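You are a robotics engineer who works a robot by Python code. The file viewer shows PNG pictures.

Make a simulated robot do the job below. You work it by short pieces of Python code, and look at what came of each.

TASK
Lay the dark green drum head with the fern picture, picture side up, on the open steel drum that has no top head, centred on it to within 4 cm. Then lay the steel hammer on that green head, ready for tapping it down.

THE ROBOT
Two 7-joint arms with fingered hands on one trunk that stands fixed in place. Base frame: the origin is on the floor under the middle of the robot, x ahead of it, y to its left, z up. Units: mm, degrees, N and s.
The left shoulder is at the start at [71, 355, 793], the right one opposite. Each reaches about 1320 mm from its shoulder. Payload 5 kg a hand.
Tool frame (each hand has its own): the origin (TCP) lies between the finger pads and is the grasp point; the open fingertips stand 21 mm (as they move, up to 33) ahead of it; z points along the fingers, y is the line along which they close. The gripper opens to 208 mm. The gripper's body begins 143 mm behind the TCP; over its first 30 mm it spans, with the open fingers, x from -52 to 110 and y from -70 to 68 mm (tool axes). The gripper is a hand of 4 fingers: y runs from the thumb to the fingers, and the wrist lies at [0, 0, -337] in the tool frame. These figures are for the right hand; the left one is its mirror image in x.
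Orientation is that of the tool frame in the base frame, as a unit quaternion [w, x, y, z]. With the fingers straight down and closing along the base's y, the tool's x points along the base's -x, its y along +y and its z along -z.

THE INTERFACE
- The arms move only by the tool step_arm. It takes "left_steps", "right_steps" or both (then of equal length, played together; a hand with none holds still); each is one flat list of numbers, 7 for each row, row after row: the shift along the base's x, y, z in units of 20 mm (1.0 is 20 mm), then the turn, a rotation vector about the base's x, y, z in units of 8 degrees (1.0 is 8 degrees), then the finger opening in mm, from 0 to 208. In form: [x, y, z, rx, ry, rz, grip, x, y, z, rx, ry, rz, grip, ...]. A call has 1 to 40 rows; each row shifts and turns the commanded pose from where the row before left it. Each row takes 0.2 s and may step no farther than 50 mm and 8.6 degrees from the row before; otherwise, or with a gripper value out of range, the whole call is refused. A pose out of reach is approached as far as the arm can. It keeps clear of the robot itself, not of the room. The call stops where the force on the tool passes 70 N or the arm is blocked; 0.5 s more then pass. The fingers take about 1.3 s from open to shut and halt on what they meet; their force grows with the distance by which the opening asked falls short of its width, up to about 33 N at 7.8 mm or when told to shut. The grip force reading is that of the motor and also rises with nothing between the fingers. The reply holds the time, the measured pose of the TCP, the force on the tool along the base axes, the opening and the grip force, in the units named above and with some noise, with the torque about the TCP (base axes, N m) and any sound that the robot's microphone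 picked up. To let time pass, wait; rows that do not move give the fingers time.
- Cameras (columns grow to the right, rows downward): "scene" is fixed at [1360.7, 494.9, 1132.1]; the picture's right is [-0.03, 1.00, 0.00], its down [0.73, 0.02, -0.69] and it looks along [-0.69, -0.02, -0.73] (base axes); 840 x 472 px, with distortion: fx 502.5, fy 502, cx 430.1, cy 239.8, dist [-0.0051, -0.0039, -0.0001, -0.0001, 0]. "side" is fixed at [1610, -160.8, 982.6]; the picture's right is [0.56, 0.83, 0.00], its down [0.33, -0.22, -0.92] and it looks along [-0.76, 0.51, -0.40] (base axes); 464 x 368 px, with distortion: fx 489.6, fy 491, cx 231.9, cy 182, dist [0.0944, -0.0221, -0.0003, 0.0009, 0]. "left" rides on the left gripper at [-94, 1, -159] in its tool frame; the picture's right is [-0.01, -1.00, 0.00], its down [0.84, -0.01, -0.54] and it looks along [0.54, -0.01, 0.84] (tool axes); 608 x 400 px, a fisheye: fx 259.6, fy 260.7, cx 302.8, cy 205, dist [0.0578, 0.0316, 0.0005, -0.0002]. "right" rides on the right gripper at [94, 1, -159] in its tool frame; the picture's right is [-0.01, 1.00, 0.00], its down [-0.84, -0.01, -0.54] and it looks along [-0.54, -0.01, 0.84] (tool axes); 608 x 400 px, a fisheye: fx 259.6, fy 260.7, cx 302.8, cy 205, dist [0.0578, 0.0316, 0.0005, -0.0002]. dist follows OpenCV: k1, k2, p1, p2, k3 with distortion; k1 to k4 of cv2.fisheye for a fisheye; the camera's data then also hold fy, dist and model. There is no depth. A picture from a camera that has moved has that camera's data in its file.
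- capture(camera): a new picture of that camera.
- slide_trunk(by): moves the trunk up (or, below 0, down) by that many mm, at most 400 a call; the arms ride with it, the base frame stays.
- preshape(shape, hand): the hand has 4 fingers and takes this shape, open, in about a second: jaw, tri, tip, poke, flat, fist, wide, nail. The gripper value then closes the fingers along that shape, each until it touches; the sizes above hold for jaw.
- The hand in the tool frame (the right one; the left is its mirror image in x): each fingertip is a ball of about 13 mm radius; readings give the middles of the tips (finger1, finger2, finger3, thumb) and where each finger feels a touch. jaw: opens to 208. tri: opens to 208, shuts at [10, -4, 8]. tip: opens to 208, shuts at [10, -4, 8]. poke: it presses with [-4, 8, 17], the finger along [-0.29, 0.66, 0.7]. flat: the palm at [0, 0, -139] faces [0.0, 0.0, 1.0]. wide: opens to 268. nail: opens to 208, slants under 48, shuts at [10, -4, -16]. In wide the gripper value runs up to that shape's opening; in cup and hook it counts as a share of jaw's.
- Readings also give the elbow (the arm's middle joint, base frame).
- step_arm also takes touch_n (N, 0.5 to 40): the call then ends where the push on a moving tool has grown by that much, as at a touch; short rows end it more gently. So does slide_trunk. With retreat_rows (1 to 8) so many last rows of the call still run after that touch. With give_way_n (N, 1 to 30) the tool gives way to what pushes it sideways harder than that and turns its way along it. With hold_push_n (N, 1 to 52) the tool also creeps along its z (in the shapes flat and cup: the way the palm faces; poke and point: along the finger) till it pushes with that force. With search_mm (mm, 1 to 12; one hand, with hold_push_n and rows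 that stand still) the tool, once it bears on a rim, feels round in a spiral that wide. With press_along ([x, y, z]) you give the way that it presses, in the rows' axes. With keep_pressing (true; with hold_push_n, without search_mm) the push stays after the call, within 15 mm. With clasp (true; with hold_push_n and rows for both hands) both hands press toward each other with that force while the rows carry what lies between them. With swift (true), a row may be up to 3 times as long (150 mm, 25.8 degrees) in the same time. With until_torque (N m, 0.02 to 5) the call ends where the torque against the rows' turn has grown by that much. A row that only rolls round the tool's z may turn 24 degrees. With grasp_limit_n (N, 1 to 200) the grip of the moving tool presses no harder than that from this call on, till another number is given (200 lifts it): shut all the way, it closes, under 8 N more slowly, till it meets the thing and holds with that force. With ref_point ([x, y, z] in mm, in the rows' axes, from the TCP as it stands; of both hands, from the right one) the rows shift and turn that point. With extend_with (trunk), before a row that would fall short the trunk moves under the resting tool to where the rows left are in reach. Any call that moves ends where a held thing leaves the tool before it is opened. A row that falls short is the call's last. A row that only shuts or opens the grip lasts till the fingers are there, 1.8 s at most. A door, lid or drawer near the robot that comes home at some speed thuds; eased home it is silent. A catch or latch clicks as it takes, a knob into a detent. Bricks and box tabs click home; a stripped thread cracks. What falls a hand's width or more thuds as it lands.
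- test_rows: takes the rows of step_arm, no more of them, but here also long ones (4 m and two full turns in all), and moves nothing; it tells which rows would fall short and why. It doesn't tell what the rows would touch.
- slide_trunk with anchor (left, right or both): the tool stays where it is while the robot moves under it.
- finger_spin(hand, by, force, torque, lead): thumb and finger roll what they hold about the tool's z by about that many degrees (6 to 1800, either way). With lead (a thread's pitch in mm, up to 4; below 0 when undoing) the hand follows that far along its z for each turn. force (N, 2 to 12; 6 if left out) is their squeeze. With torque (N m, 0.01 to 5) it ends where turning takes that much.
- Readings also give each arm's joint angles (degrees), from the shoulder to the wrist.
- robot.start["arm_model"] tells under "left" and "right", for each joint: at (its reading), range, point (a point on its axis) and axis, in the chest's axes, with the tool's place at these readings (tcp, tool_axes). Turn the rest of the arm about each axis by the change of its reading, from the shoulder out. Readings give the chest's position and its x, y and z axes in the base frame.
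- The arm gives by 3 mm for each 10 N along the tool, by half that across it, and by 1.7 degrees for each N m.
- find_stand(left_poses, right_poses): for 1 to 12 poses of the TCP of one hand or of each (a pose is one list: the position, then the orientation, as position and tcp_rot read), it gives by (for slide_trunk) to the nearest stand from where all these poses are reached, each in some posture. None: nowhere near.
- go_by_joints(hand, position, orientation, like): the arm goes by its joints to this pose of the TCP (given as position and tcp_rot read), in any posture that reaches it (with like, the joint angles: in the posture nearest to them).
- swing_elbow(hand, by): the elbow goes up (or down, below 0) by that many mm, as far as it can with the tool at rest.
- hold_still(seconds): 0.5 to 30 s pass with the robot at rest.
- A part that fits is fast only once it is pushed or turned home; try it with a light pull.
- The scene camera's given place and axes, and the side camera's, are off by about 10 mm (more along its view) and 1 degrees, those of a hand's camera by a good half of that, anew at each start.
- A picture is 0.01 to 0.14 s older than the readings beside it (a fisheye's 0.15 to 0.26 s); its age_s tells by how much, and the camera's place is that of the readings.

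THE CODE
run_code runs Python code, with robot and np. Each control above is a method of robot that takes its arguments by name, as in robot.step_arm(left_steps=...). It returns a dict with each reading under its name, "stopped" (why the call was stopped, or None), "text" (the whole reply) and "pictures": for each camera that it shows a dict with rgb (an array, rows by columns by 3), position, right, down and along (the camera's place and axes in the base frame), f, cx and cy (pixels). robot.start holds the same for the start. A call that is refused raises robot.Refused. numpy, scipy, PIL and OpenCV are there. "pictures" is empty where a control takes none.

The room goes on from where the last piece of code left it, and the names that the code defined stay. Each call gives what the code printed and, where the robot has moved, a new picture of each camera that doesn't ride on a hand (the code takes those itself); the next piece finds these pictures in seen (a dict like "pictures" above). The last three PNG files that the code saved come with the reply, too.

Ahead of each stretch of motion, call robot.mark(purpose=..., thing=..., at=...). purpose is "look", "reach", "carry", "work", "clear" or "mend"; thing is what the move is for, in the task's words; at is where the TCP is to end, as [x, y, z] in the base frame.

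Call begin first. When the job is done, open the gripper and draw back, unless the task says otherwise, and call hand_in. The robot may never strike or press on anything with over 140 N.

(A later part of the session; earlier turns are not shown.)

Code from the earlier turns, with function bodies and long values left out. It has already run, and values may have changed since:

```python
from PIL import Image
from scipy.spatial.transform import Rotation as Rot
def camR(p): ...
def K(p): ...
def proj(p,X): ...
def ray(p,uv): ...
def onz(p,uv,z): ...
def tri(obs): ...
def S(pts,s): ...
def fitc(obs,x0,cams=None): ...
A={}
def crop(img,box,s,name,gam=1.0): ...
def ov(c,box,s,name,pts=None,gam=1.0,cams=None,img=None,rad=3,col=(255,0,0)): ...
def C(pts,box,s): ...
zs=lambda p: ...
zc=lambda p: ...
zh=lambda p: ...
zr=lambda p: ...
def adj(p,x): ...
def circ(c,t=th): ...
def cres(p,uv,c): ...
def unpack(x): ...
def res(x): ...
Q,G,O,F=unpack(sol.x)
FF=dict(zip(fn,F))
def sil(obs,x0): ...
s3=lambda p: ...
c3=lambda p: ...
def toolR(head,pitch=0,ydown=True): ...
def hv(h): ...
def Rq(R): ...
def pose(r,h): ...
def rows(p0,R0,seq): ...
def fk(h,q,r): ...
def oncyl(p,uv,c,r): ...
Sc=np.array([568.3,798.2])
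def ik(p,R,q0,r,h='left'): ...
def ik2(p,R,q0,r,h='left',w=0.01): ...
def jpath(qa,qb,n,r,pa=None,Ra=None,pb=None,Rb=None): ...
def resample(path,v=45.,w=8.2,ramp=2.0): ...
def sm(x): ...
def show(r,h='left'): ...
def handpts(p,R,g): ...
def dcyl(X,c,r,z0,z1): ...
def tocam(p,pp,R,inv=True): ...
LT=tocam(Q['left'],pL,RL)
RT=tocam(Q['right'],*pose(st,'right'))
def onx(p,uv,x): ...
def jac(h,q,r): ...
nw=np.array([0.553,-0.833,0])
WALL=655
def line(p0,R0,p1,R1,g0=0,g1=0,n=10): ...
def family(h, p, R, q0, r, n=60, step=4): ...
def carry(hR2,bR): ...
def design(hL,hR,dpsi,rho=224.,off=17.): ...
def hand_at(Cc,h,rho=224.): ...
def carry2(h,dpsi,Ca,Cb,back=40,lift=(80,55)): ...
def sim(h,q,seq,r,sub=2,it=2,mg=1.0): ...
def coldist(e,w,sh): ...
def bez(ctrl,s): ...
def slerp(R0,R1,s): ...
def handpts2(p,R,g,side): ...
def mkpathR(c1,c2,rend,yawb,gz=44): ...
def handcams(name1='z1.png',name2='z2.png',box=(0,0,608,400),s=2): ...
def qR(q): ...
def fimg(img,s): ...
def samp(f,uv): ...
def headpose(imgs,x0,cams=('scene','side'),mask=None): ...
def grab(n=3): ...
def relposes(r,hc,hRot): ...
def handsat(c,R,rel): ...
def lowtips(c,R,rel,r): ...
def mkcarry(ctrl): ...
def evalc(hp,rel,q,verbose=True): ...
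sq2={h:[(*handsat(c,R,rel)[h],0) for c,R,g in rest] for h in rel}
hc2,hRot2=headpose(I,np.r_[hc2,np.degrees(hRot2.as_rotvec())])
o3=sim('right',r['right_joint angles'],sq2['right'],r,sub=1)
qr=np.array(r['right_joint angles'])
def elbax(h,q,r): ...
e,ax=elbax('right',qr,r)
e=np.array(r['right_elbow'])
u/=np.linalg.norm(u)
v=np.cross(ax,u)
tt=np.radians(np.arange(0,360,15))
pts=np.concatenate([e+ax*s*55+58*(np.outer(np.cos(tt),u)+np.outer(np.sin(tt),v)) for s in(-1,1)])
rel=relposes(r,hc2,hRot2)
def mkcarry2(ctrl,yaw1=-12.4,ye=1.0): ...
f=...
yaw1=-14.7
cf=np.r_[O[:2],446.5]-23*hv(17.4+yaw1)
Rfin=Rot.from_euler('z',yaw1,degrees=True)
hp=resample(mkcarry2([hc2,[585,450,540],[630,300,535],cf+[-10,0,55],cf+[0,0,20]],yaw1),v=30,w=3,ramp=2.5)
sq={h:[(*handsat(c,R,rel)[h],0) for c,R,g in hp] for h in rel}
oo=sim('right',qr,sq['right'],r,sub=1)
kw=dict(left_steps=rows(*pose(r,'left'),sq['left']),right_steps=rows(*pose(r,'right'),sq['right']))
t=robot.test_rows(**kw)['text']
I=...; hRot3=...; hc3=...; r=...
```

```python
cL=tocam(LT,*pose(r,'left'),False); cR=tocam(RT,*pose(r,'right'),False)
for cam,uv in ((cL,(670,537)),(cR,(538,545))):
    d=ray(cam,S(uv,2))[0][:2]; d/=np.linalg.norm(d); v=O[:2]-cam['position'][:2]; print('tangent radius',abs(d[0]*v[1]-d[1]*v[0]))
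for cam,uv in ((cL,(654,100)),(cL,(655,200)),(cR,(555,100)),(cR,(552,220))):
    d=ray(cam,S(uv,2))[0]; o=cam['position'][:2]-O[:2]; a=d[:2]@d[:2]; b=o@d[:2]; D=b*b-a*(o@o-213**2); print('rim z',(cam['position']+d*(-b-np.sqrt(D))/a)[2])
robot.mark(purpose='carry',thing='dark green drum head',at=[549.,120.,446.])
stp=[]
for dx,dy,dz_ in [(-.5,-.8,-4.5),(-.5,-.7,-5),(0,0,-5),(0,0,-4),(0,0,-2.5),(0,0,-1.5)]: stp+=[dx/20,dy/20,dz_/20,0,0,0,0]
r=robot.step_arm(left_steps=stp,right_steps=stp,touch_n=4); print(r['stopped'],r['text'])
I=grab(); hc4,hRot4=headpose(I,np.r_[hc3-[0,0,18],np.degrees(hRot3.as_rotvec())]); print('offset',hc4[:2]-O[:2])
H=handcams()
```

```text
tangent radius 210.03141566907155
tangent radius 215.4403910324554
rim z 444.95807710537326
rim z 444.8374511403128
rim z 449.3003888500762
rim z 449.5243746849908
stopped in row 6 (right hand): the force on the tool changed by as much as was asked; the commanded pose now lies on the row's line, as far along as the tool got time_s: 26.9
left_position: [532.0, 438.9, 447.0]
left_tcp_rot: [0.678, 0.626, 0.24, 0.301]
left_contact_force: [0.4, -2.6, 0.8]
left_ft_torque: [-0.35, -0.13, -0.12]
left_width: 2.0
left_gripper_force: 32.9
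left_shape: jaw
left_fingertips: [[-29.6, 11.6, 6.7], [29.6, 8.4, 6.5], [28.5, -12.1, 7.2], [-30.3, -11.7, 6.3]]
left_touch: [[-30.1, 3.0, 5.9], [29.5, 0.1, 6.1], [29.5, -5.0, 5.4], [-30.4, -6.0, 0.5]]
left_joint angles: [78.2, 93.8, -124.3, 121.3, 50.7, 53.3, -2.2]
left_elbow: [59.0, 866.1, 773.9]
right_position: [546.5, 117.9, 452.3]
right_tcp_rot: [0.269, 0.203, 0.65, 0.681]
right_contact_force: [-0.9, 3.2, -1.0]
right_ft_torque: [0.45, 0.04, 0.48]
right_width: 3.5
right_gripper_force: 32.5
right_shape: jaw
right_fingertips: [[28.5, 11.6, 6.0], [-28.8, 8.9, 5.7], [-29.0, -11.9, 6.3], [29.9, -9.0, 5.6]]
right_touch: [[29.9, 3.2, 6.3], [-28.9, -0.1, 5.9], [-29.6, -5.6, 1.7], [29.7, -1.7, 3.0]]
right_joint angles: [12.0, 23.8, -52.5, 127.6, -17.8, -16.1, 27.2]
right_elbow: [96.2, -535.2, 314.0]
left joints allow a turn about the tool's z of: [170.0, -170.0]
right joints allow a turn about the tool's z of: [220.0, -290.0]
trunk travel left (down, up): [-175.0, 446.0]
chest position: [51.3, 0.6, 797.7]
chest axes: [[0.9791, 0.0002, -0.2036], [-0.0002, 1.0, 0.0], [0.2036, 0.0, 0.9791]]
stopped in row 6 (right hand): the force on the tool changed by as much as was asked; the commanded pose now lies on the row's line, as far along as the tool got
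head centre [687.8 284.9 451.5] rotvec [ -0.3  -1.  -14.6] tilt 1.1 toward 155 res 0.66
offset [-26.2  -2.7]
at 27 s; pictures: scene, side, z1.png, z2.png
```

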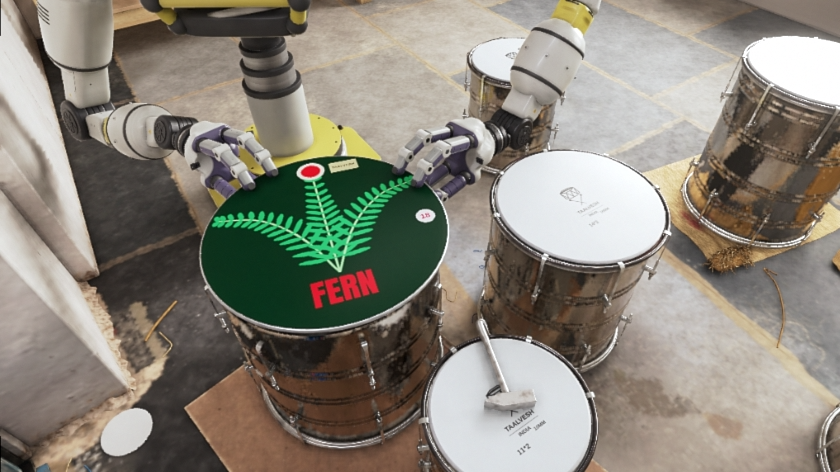

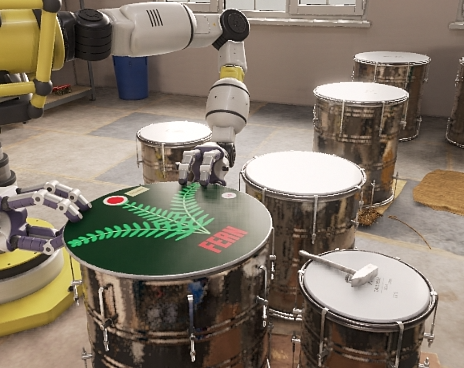

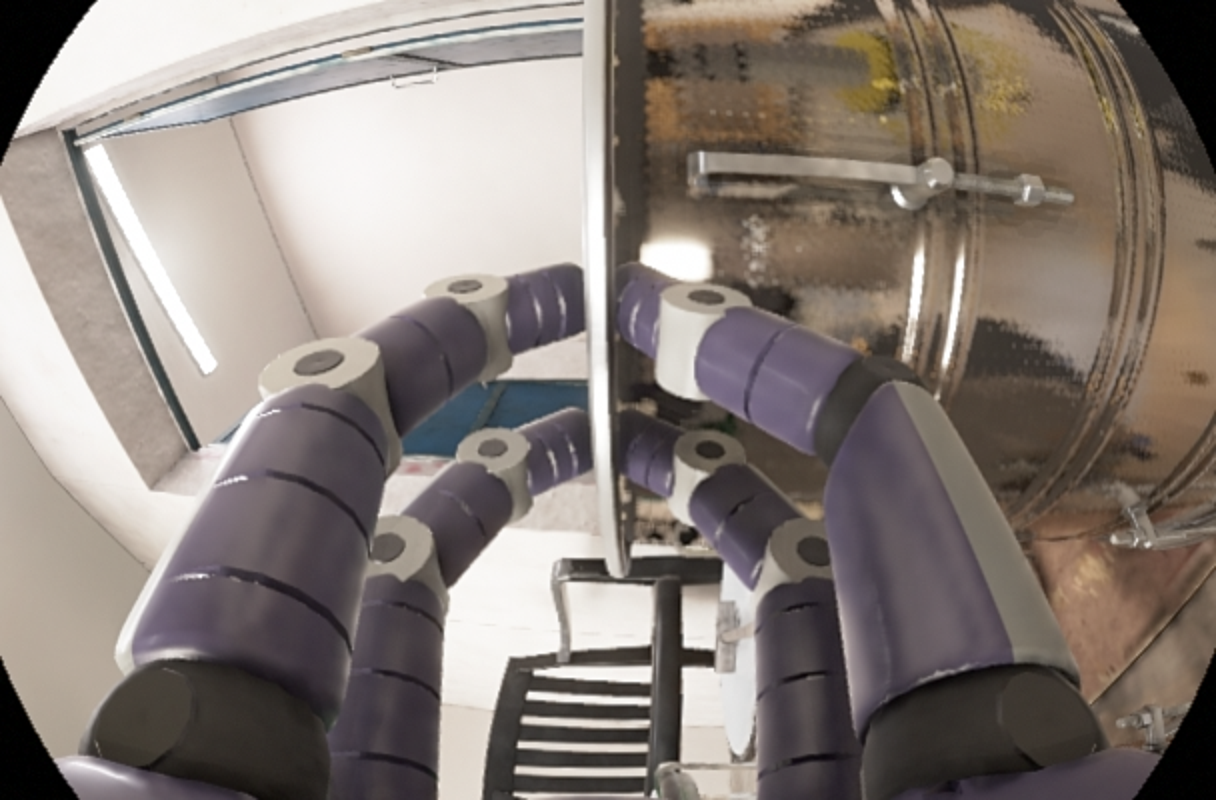

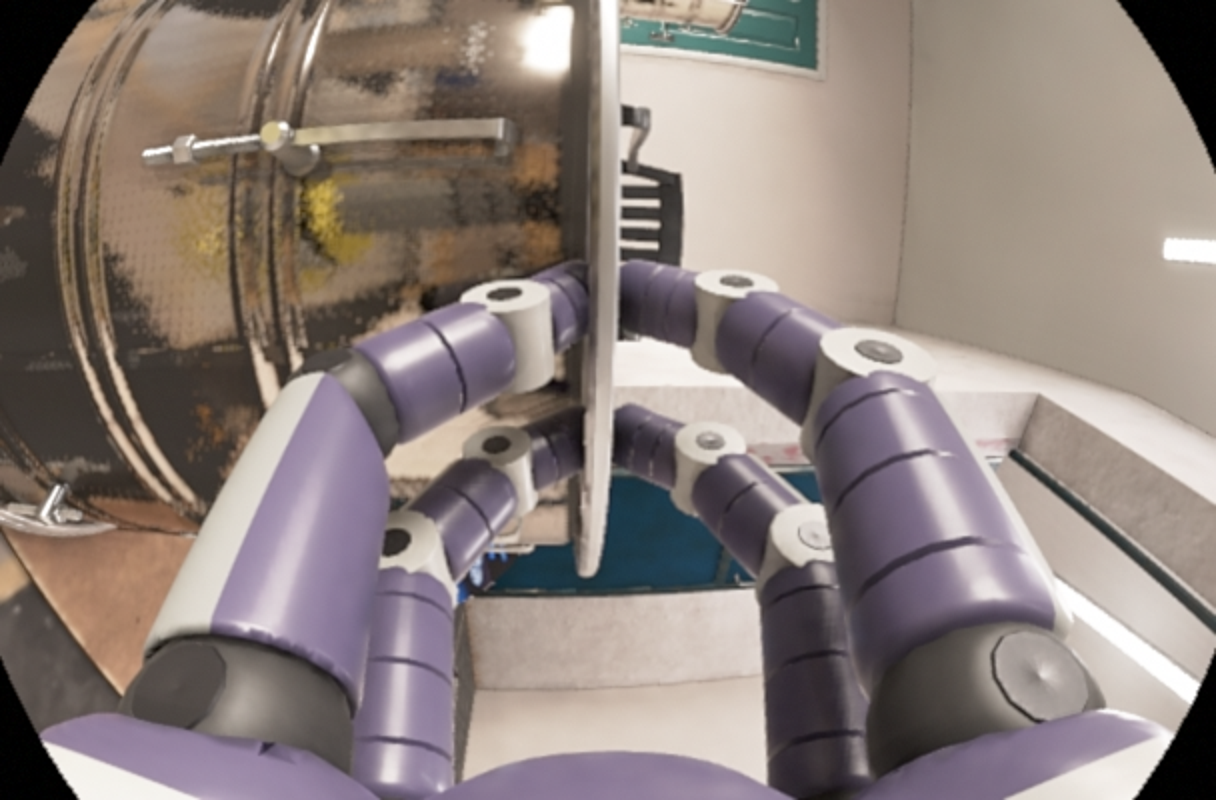

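```python
# hammer handle axis from the edges of the handle in two views
def plane_from(cam,uvs):
    d=ray(cam,uvs); n=np.linalg.svd(d)[2][-1]; return n,n@cam['position']
n1,d1=plane_from(Q['scene'],zh([(500,170),(528,275),(573,392),(620,522),(665,635)]))
n2,d2=plane_from(Q['side'],zs([(520,704),(600,735),(680,768),(760,799),(835,829)]))
u=np.cross(n1,n2); u/=np.linalg.norm(u); u*=np.sign(u[0])
def axis_at(x): return np.linalg.solve(np.array([n1,n2,[1,0,0]]),[d1,d2,x])
print(u.round(3).tolist(),np.degrees(np.arctan2(u[1],u[0])),axis_at(820),axis_at(915),axis_at(965))
print('head corners',onz(Q['scene'],zh([(865,622),(886,706),(650,737),(640,651),(528,705)]),350))
e=onz(Q['scene'],zh([(597,530),(645,515)]),336); print('dia',abs(np.cross(u[:2],(e[1]-e[0])[:2])))
hh=np.degrees(np.arctan2(u[1],u[0]))
def downR(yhead):
    y=hv(yhead); z=np.array([0,0,-1.]); return Rot.from_matrix(np.c_[np.cross(y,z),y,z])
Rg=downR(hh-90); pg=axis_at(912); pg[2]=326.5+21+0.5
pL5,RL5=pose(r,'left'); pR5,RR5=pose(r,'right')
hz=lambda R:(lambda z:np.r_[z[:2]/np.linalg.norm(z[:2]),0])(R.as_matrix()[:,2])
b0=pL5-40*hz(RL5); above=pg+[0,0,60]
pathL=line(pL5,RL5,b0,RL5,30,30,8)
for s in np.linspace(0,1,81)[1:]:
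    pathL.append((bez([b0,b0-40*hz(RL5)+[0,0,30],b0+[-10,10,170],[800,540,570],above+[0,0,110],above],s),slerp(RL5,Rg,sm((s-0.04)/0.9)*0.5+0.5*np.clip((s-0.04)/0.9,0,1)),30+18*sm((s-.2)/.5)))
seqL=resample([(pL5,RL5,30)]+pathL,v=40,w=7.5,ramp=2.5); n=len(seqL)
seqR=[(pR5-75*hz(RR5)*sm((i+1)/7),RR5,30) for i in range(n)]
oo=sim('left',r['left_joint angles'],seqL,r,sub=1); o3=sim('right',r['right_joint angles'],seqR[:7],r,sub=1)
Hc=np.r_[hc4[:2],0]
for s,x in zip(seqL,oo):
    X=handpts2(*s,-1); print(s[0].round(),round(s[2]),'head',int(dcyl(X,Hc,233,441,455)),'supp',int(dcyl(X,Sc,190,0,422)),x[0].round(),x[1].round(),round(x[3]))
print([round(WALL-x[1]@nw) for x in o3],o3[-1][0].round())
kw=dict(left_steps=[0,0,0,0,0,0,30]+rows(pL5,RL5,seqL),right_steps=[0,0,0,0,0,0,30]+rows(pR5,RR5,seqR))
print(robot.test_rows(**kw)['text'].split('\n')[0])
pp=np.array([680,300,476.])
print(robot.test_rows(left_steps=rows(pL5,RL5,seqL+[(pg,Rg,48),(pg+[0,0,170],Rg,0),(pp+[0,0,40],Rg,0),(pp,Rg,0),(pp+[0,0,150],Rg,50)]))['text'].split('\n')[0])
```

```text
[0.973, 0.229, 0.037] 13.255319109853817 [820.  578.3 332.4] [915.  600.6 336. ] [965.  612.4 337.9]
head corners [[964.6 659.  350. ]
 [986.  661.3 350. ]
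 [994.2 604.9 350. ]
 [972.6 604.3 350. ]
 [986.5 576.7 350. ]]
dia 12.958424277997448
[526. 444. 447.] 30 head 19 supp 46 [  78.   94. -125.  121.   50.   54.   -2.] [ 54. 866. 778.] 0
[510. 461. 447.] 30 head 21 supp 44 [  77.   97. -125.  121.   48.   55.    0.] [ 37. 866. 786.] 0
[496. 478. 470.] 30 head 31 supp 39 [  78.  103. -121.  123.   40.   50.    8.] [-16. 859. 812.] 0
[504. 484. 495.] 30 head 34 supp 43 [  76.  109. -111.  127.   31.   41.   21.] [-53. 850. 839.] 0
[522. 490. 516.] 31 head 40 supp 59 [ 71. 111. -98. 128.  21.  34.  35.] [-59. 845. 864.] 0
[548. 495. 531.] 32 head 47 supp 75 [ 63. 111. -83. 128.  10.  30.  51.] [-43. 845. 890.] 0
[578. 502. 542.] 35 head 54 supp 95 [ 52. 111. -66. 127.  -3.  28.  68.] [-12. 845. 916.] 0
[612. 510. 549.] 38 head 60 supp 107 [ 38. 110. -47. 123. -16.  29.  84.] [ 29. 844. 938.] 0
[648. 518. 553.] 40 head 64 supp 114 [ 22. 110. -28. 119. -28.  32.  99.] [ 75. 841. 953.] 0
[686. 528. 552.] 43 head 67 supp 116 [  5. 111.  -9. 114. -37.  37. 109.] [127. 834. 964.] 0
[724. 537. 549.] 45 head 70 supp 120 [ -9. 115.   5. 107. -39.  41. 112.] [183. 815. 989.] 0
[761. 548. 542.] 47 head 76 supp 123 [-18. 122.  12. 101. -38.  44. 111.] [ 242.  782. 1017.] 0
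[797. 558. 532.] 48 head 81 supp 128 [-26. 129.  16.  94. -37.  48. 110.] [ 299.  745. 1034.] 0
[831. 569. 517.] 48 head 73 supp 134 [-32. 135.  18.  86. -36.  52. 109.] [ 353.  706. 1037.] 0
[863. 580. 498.] 48 head 75 supp 140 [-38. 141.  19.  78. -36.  55. 108.] [ 403.  666. 1027.] 0
[891. 590. 472.] 48 head 87 supp 146 [-44. 146.  21.  70. -37.  59. 107.] [ 447.  631. 1005.] 0
[908. 598. 439.] 48 head 90 supp 149 [-52. 146.  29.  64. -46.  64. 110.] [473. 626. 957.] 0
[912. 600. 416.] 48 head 93 supp 147 [-54. 146.  30.  63. -47.  64. 110.] [479. 626. 940.] 0
[912. 600. 408.] 48 head 91 supp 146 [-55. 146.  30.  62. -47.  63. 110.] [481. 626. 935.] 0
[154, 152, 149, 147, 145, 144, 143] [  4.  31. -49. 134. -19. -13.  28.]
every row is in reach
every row is in reach
at 27 s; pictures: scene, side
```

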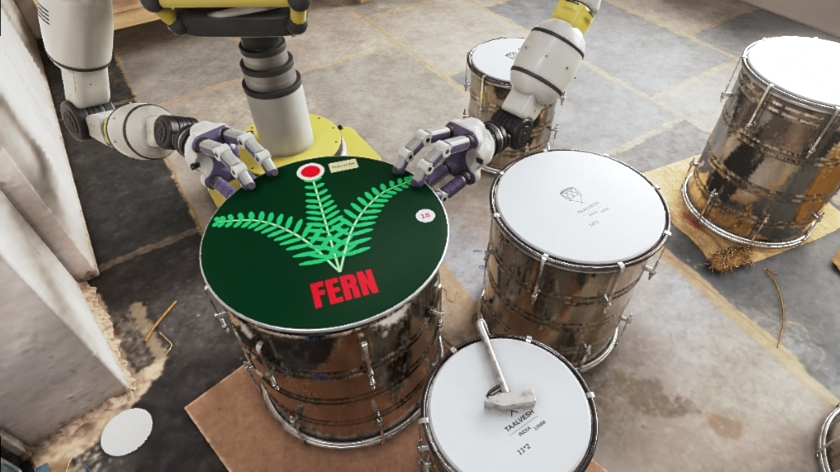

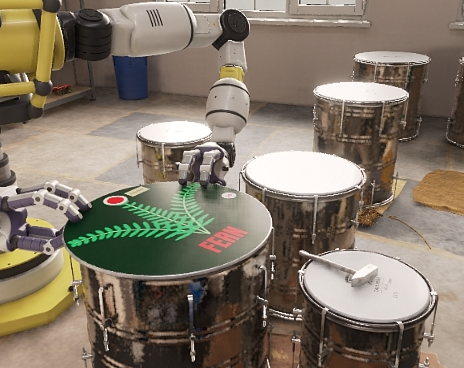

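```python
fr=[0.12,0.42,0.78,1.0]
seqL=[(pL5-50*hz(RL5)*x+[0,0,6*x**3],RL5,30) for x in fr]; seqR=[(pR5-75*hz(RR5)*x,RR5,30) for x in fr]
robot.mark(purpose='clear',thing='dark green drum head',at=[float(v) for v in seqL[-1][0]])
r=robot.step_arm(left_steps=[0,0,0,0,0,0,30]+rows(pL5,RL5,seqL),right_steps=[0,0,0,0,0,0,30]+rows(pR5,RR5,seqR)); print(r['stopped'],r['text'])
print('wall',WALL-np.array(r['right_elbow'])@nw)
I=grab(); hc5,hRot5=headpose(I,np.r_[hc4,np.degrees(hRot4.as_rotvec())]); print('offset',hc5[:2]-O[:2],np.linalg.norm(hc5[:2]-O[:2]))
H=handcams()
crop(I['scene'],(185,135,475,400),5,'z3.png',0.8)
```

```text
None time_s: 29.0
left_position: [496.7, 473.9, 452.1]
left_tcp_rot: [0.673, 0.631, 0.24, 0.301]
left_contact_force: [-0.3, 1.3, -0.4]
left_ft_torque: [-0.02, -0.02, 0.01]
left_width: 29.4
left_gripper_force: 0.0
left_shape: jaw
left_fingertips: [[-28.9, 27.8, 9.7], [29.1, 27.8, 7.9], [29.5, -27.9, 8.8], [-30.1, -28.1, 9.3]]
left_joint angles: [76.0, 99.3, -123.2, 121.1, 45.0, 55.4, 2.3]
left_elbow: [14.7, 863.9, 796.6]
right_position: [501.7, 56.8, 448.7]
right_tcp_rot: [0.277, 0.207, 0.653, 0.673]
right_contact_force: [-0.1, -0.6, 0.4]
right_ft_torque: [-0.01, -0.02, 0.01]
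right_width: 30.9
right_gripper_force: 0.0
right_shape: jaw
right_fingertips: [[28.4, 28.5, 7.7], [-29.3, 28.2, 8.7], [-29.1, -27.9, 9.2], [30.7, -26.8, 8.5]]
right_joint angles: [3.5, 30.2, -48.6, 134.4, -19.6, -14.0, 26.8]
right_elbow: [32.6, -587.9, 339.1]
left joints allow a turn about the tool's z of: [180.0, -170.0]
right joints allow a turn about the tool's z of: [250.0, -280.0]
trunk travel left (down, up): [-175.0, 446.0]
chest position: [51.3, 0.6, 797.7]
chest axes: [[0.9791, 0.0, -0.2036], [0.0, 1.0, 0.0], [0.2036, 0.0, 0.9791]]
wall 147.25150000000002
head centre [687.7 284.9 449.2] rotvec [  0.3  -1.3 -14.7] tilt 1.3 toward -175 res 0.67
offset [-26.3  -2.7] 26.453061834146403
at 29 s; pictures: scene, side, z1.png, z2.png, z3.png
```

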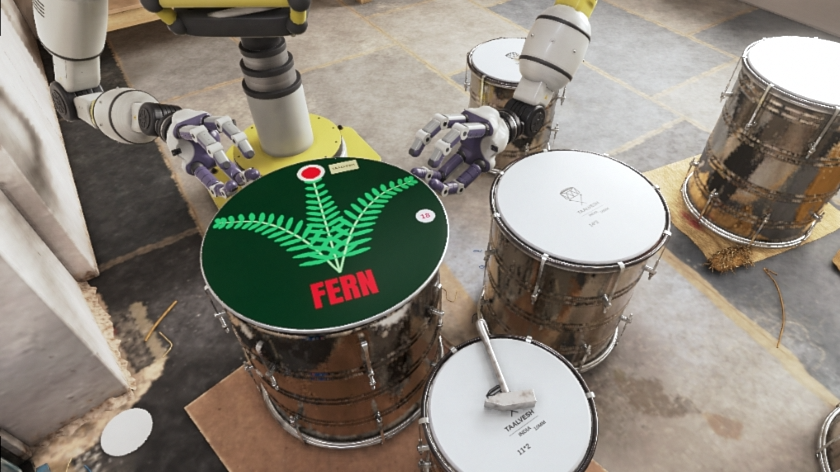

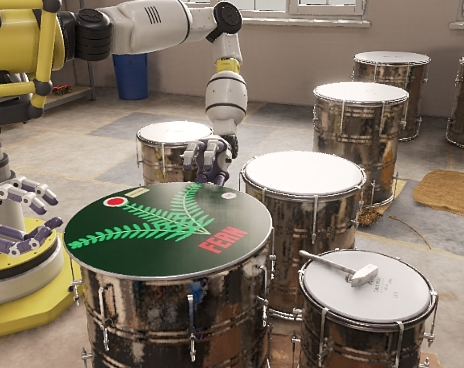

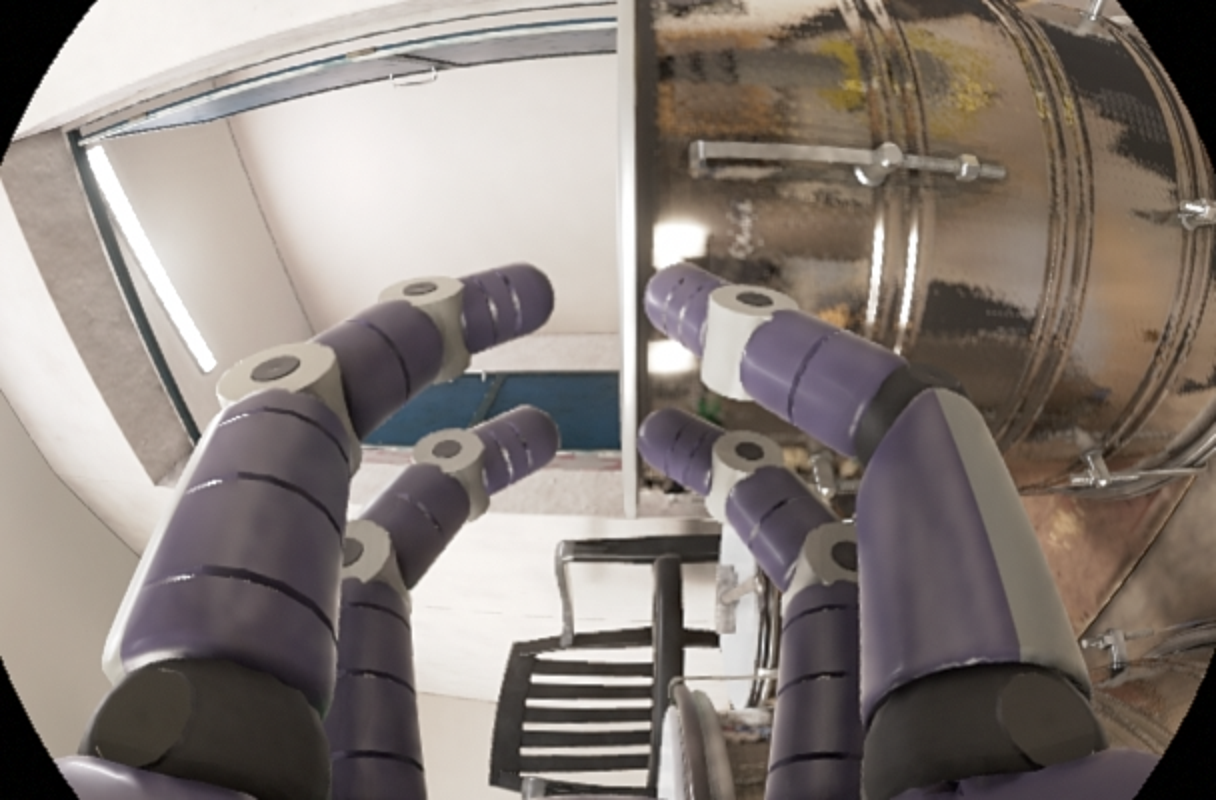

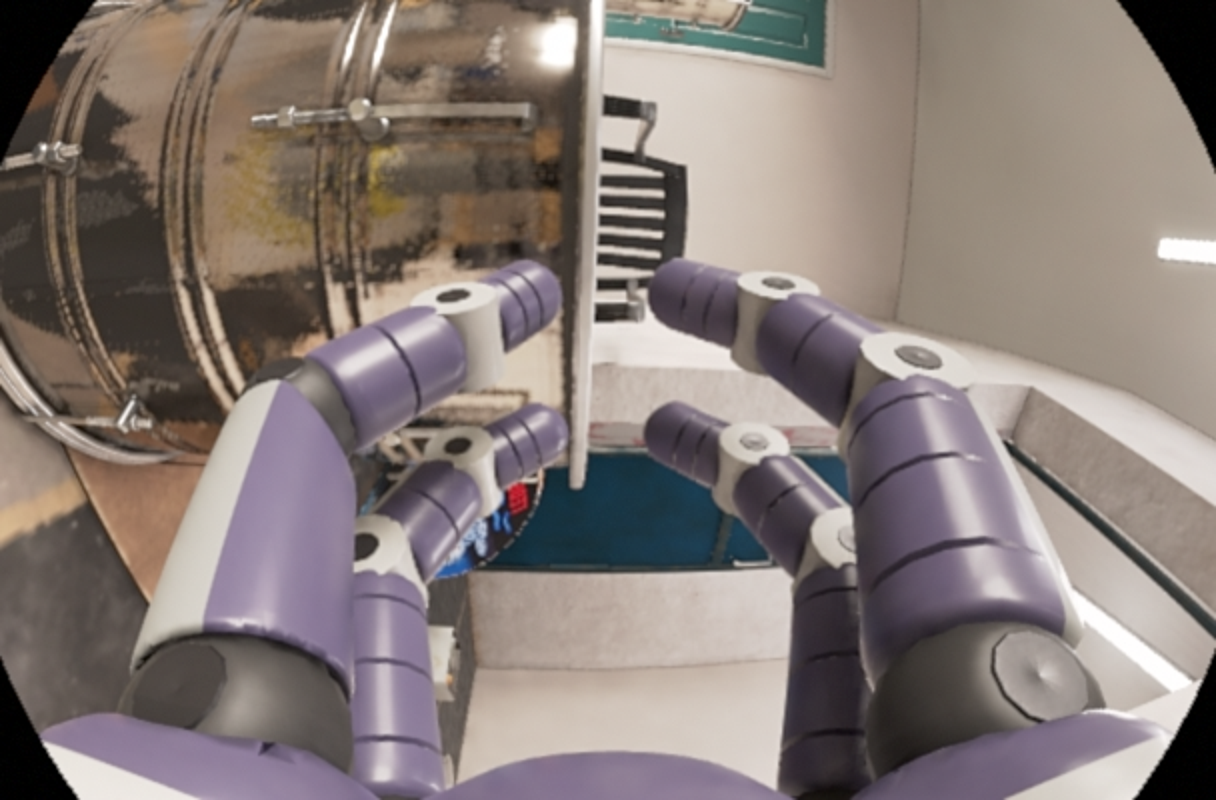

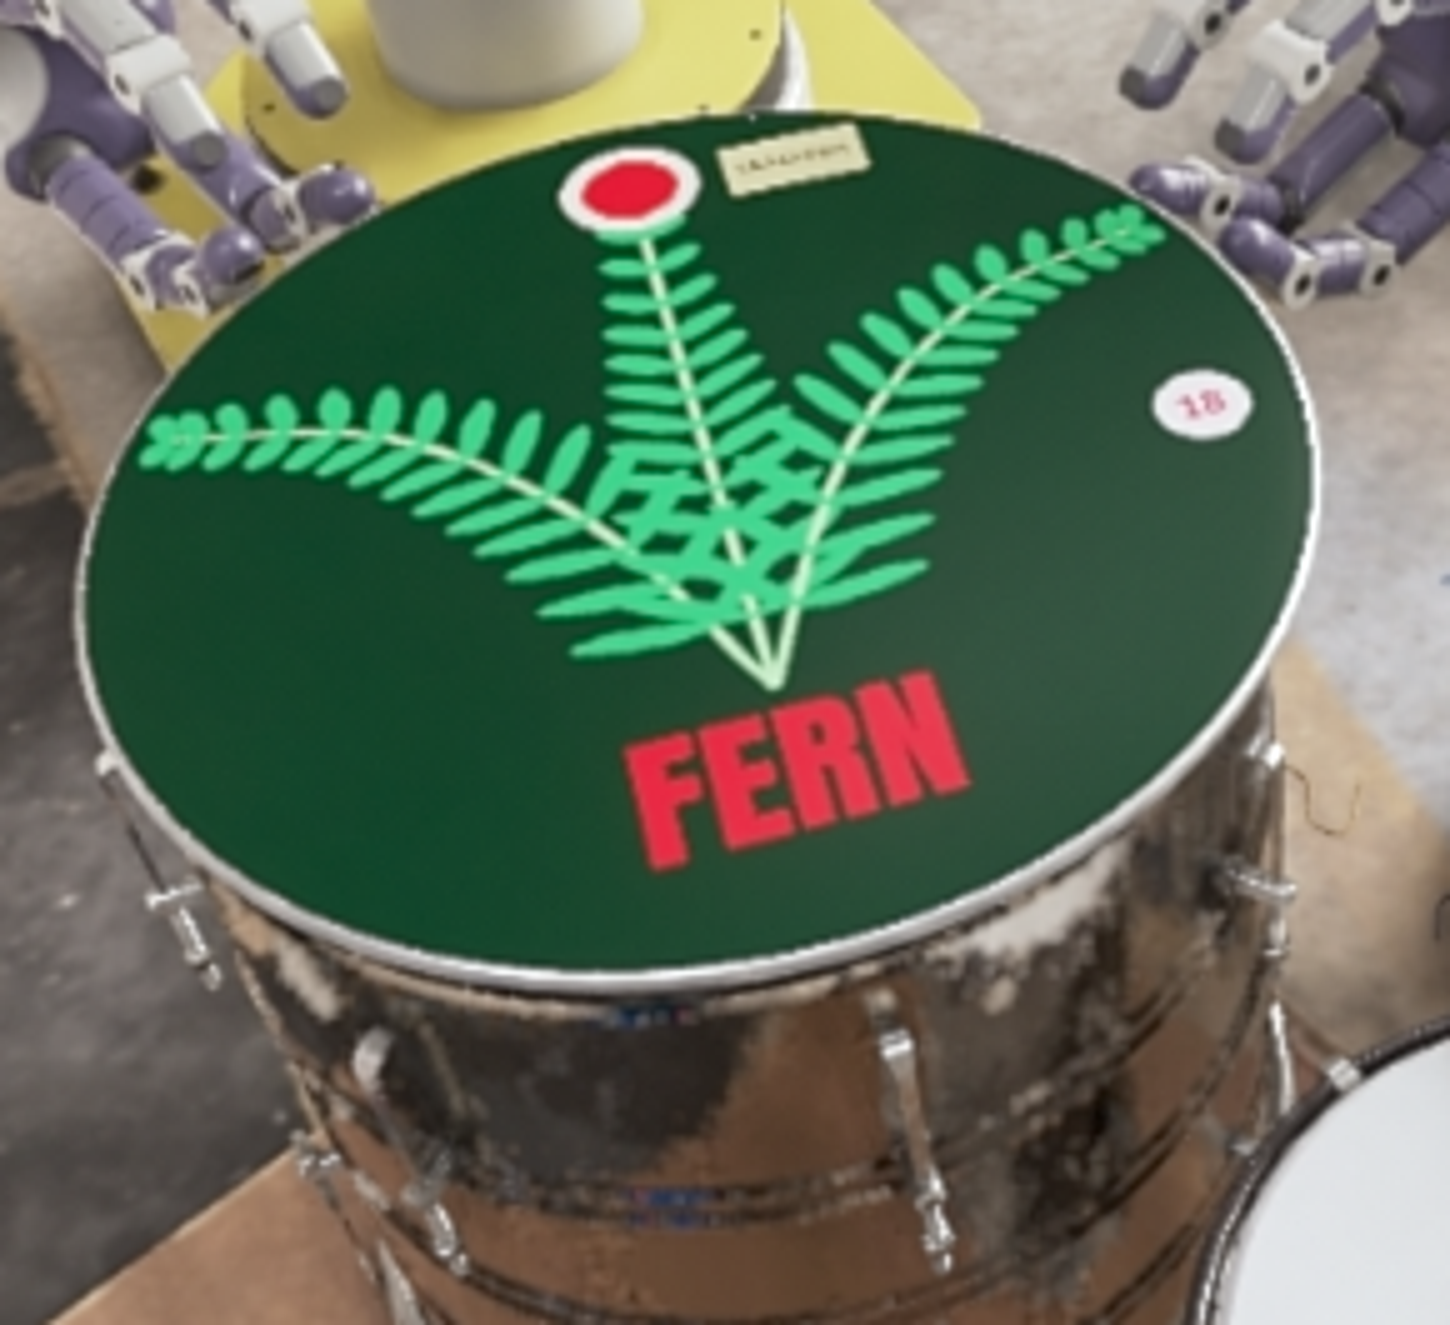

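```python
pL6,RL6=pose(r,'left')
pg=axis_at(918); pg[2]=348.; above=pg+[0,0,50]
pathL=[]
for s in np.linspace(0,1,81):
    pathL.append((bez([pL6,pL6-15*hz(RL6)+[0,0,50],pL6+[10,5,160],[800,540,560],above+[0,0,110],above],s),slerp(RL6,Rg,sm(s/0.92)*0.4+0.6*np.clip(s/0.92,0,1)),30+16*sm((s-.2)/.5)))
seqL=resample(pathL,v=38,w=7.5,ramp=2.5)
oo=sim('left',r['left_joint angles'],seqL,r,sub=1)
print([(int(dcyl(handpts2(*s,-1),Hc,233,438,455)),int(dcyl(handpts2(*s,-1),Sc,190,0,422))) for s in seqL],oo[-1][0])
rr=rows(pL6,RL6,seqL); t=robot.test_rows(left_steps=rr)['text']; print(t.split('\n')[0])
if 'every row is in reach' in t:
    robot.mark(purpose='reach',thing='steel hammer',at=[float(v) for v in pg])
    r=robot.step_arm(left_steps=rr); print(r['stopped'],r['text']); print(above)
    I=grab(); H=handcams(name2='unused.png')
    cL=tocam(LT,*pose(r,'left'),False)
    pts=np.array([axis_at(x) for x in range(820,975,15)])
    ov('left',(150,0,450,300),4,'z2.png',pts,cams={'left':cL},img=H['left']['rgb'],gam=1.1)
    p,R=pose(r,'left'); T=R.apply(r['left_fingertips'])+p
    ov('side',(270,150,450,320),6,'z3.png',np.r_[pts,T],cams=Q,img=I['side'])
    crop(H['left']['rgb'],(0,0,608,400),2,'z1.png',1.0)
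```

```text
[(29, 43), (32, 38), (35, 52), (42, 66), (49, 82), (56, 101), (61, 110), (64, 116), (65, 117), (66, 118), (70, 120), (77, 123), (70, 128), (68, 134), (77, 141), (87, 148), (95, 151), (95, 151), (93, 151)] [-56.8 146.   31.7  60.6 -47.9  63.5 110. ]
every row is in reach
None time_s: 33.6
left_position: [920.2, 602.7, 398.3]
left_tcp_rot: [0.001, 0.993, 0.115, 0.001]
left_contact_force: [0.7, -0.3, 0.7]
left_ft_torque: [0.03, -0.02, -0.02]
left_width: 43.1
left_gripper_force: 0.1
left_shape: jaw
left_fingertips: [[-29.0, 35.3, 9.0], [29.0, 35.1, 10.0], [28.9, -35.9, 9.4], [-29.9, -34.7, 9.5]]
left_joint angles: [80.5, 40.9, -53.9, 60.1, -114.8, 99.9, 115.1]
left_elbow: [455.9, 667.1, 669.6]
right_position: [502.2, 56.9, 449.2]
right_tcp_rot: [0.279, 0.208, 0.653, 0.673]
right_contact_force: [0.2, -0.2, 0.6]
right_ft_torque: [-0.02, 0.01, 0.04]
right_width: 30.8
right_gripper_force: 0.1
right_shape: jaw
right_fingertips: [[28.4, 28.5, 7.7], [-29.3, 28.2, 8.7], [-29.1, -27.9, 9.2], [30.7, -26.8, 8.5]]
right_joint angles: [3.1, 29.9, -48.4, 134.2, -19.9, -13.8, 26.8]
right_elbow: [27.1, -584.1, 341.9]
left joints allow a turn about the tool's z of: [290.0, -60.0]
trunk travel left (down, up): [-175.0, 446.0]
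chest position: [50.9, -0.5, 798.3]
chest axes: [[0.9793, 0.0, -0.2025], [0.0, 1.0, 0.0], [0.2025, 0.0, 0.9793]]
[918.  601.3 398. ]
at 34 s; pictures: scene, side, z2.png, z3.png, z1.png
```

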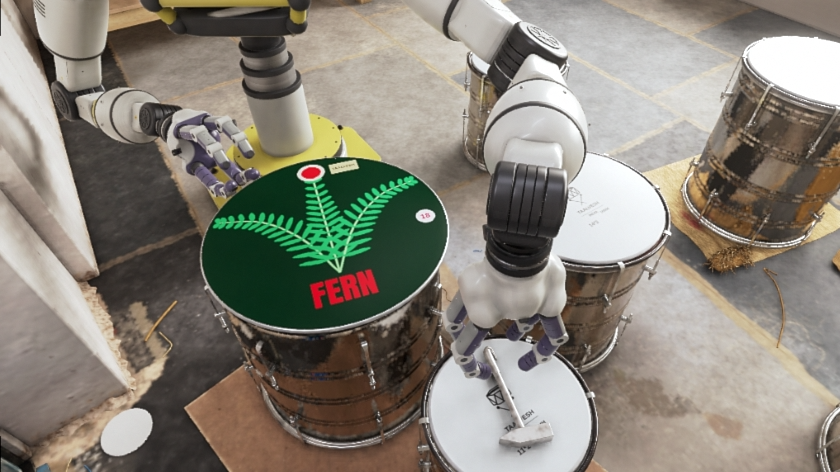

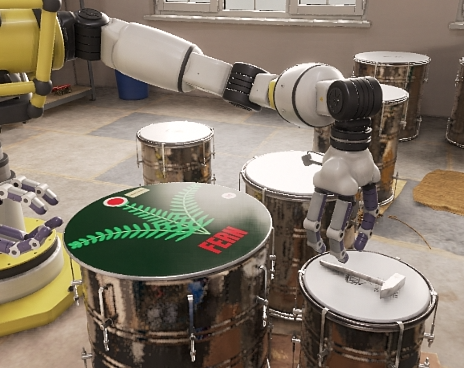

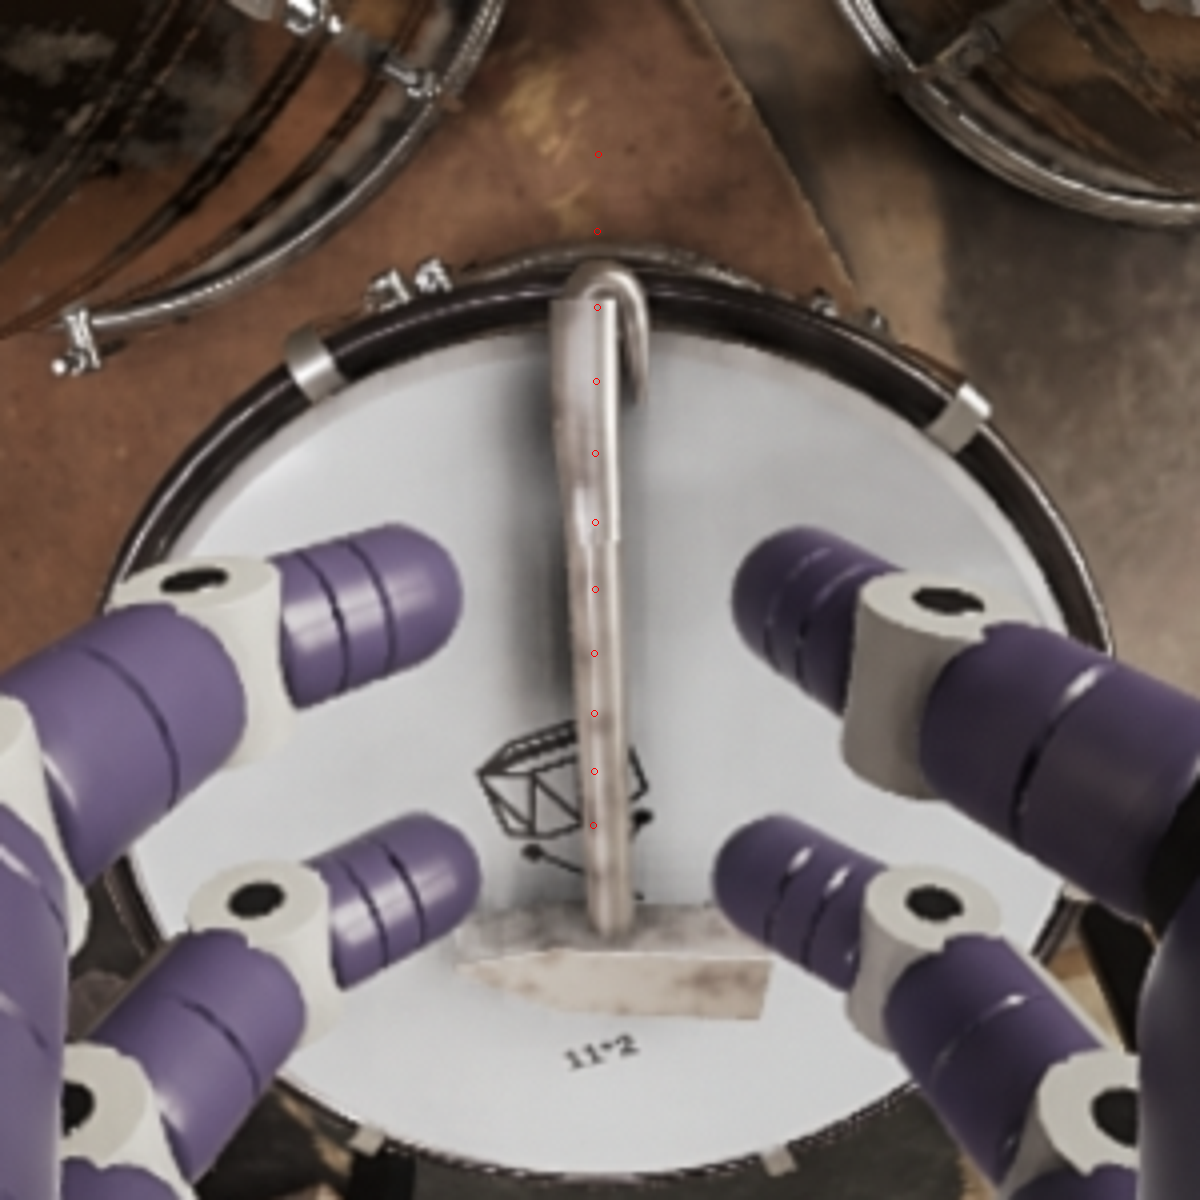

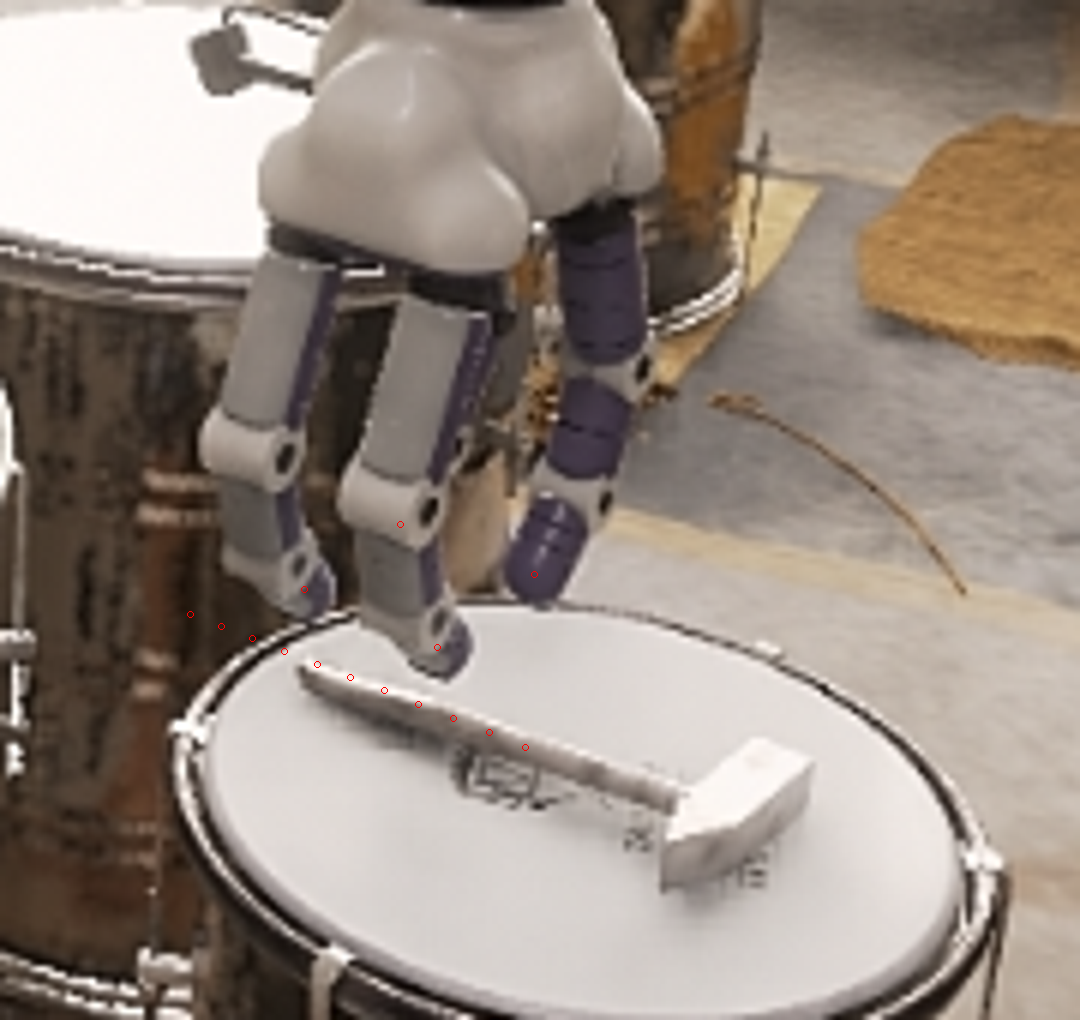

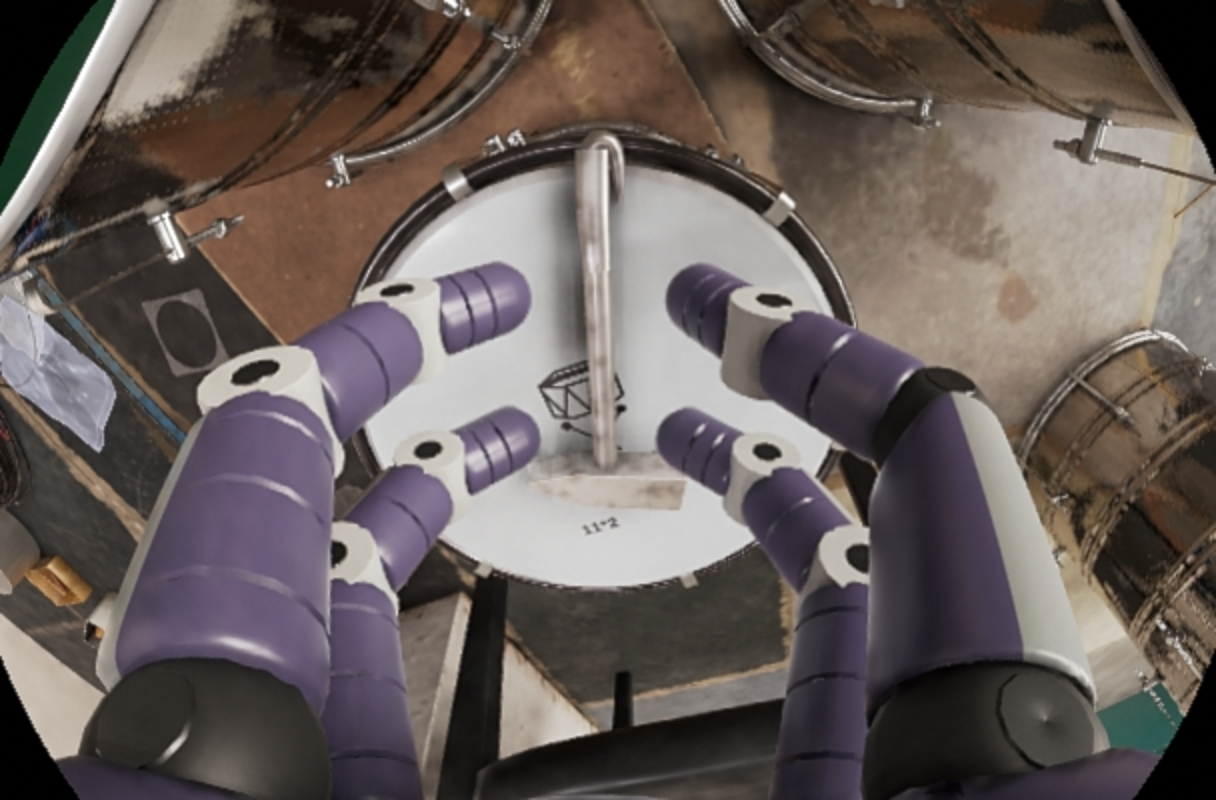

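```python
hc6,hRot6=headpose(I,np.r_[hc5,np.degrees(hRot5.as_rotvec())])
a=crop(I['scene'],(410,300,610,472),7,'z1.png',1.2)
d=np.abs(I['scene']-A['scene']).mean(2); Image.fromarray(np.clip(d*4,0,255).astype(np.uint8)).resize((1680,944)).save('z2.png')
zl=lambda p:C(p,(150,0),4); s6=lambda p:C(p,(270,150),6)
n1,d1=plane_from(cL,zl([(584,330),(589,450),(596,600),(602,750),(608,880),(610,925)]))
n2,d2=plane_from(Q['side'],s6([(312,677),(400,706),(500,739),(600,773),(672,797)]))
u=np.cross(n1,n2); u/=np.linalg.norm(u); u*=np.sign(u[0])
print(u.round(3).tolist(),np.degrees(np.arctan2(u[1],u[0])),axis_at(865),axis_at(960),axis_at(1010))
print('near face top edge',onz(cL,zl([(560,952),(610,955),(772,960)]),350),'112',onz(cL,zl((601,1052)),326.5),FF['112'])
print('side corners',onz(Q['side'],s6([(763,737),(815,760),(666,843)]),350))
```

```text
head centre [687.7 284.9 449.3] rotvec [  0.3  -1.3 -14.6] tilt 1.3 toward -176 res 0.60
[0.959, 0.275, 0.071] 16.01973477957412 [865.  586.4 328.1] [960.  613.7 335.1] [1010.   628.1  338.9]
near face top edge [[1002.5  612.4  350. ]
 [1000.3  625.3  350. ]
 [ 991.9  667.1  350. ]] 112 [[1058.7  636.7  326.5]] [1056.9  635.9  327.5]
side corners [[1025.3  678.   350. ]
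 [1045.5  681.6  350. ]
 [1050.4  595.5  350. ]]
at 34 s; pictures: z1.png, z2.png
```

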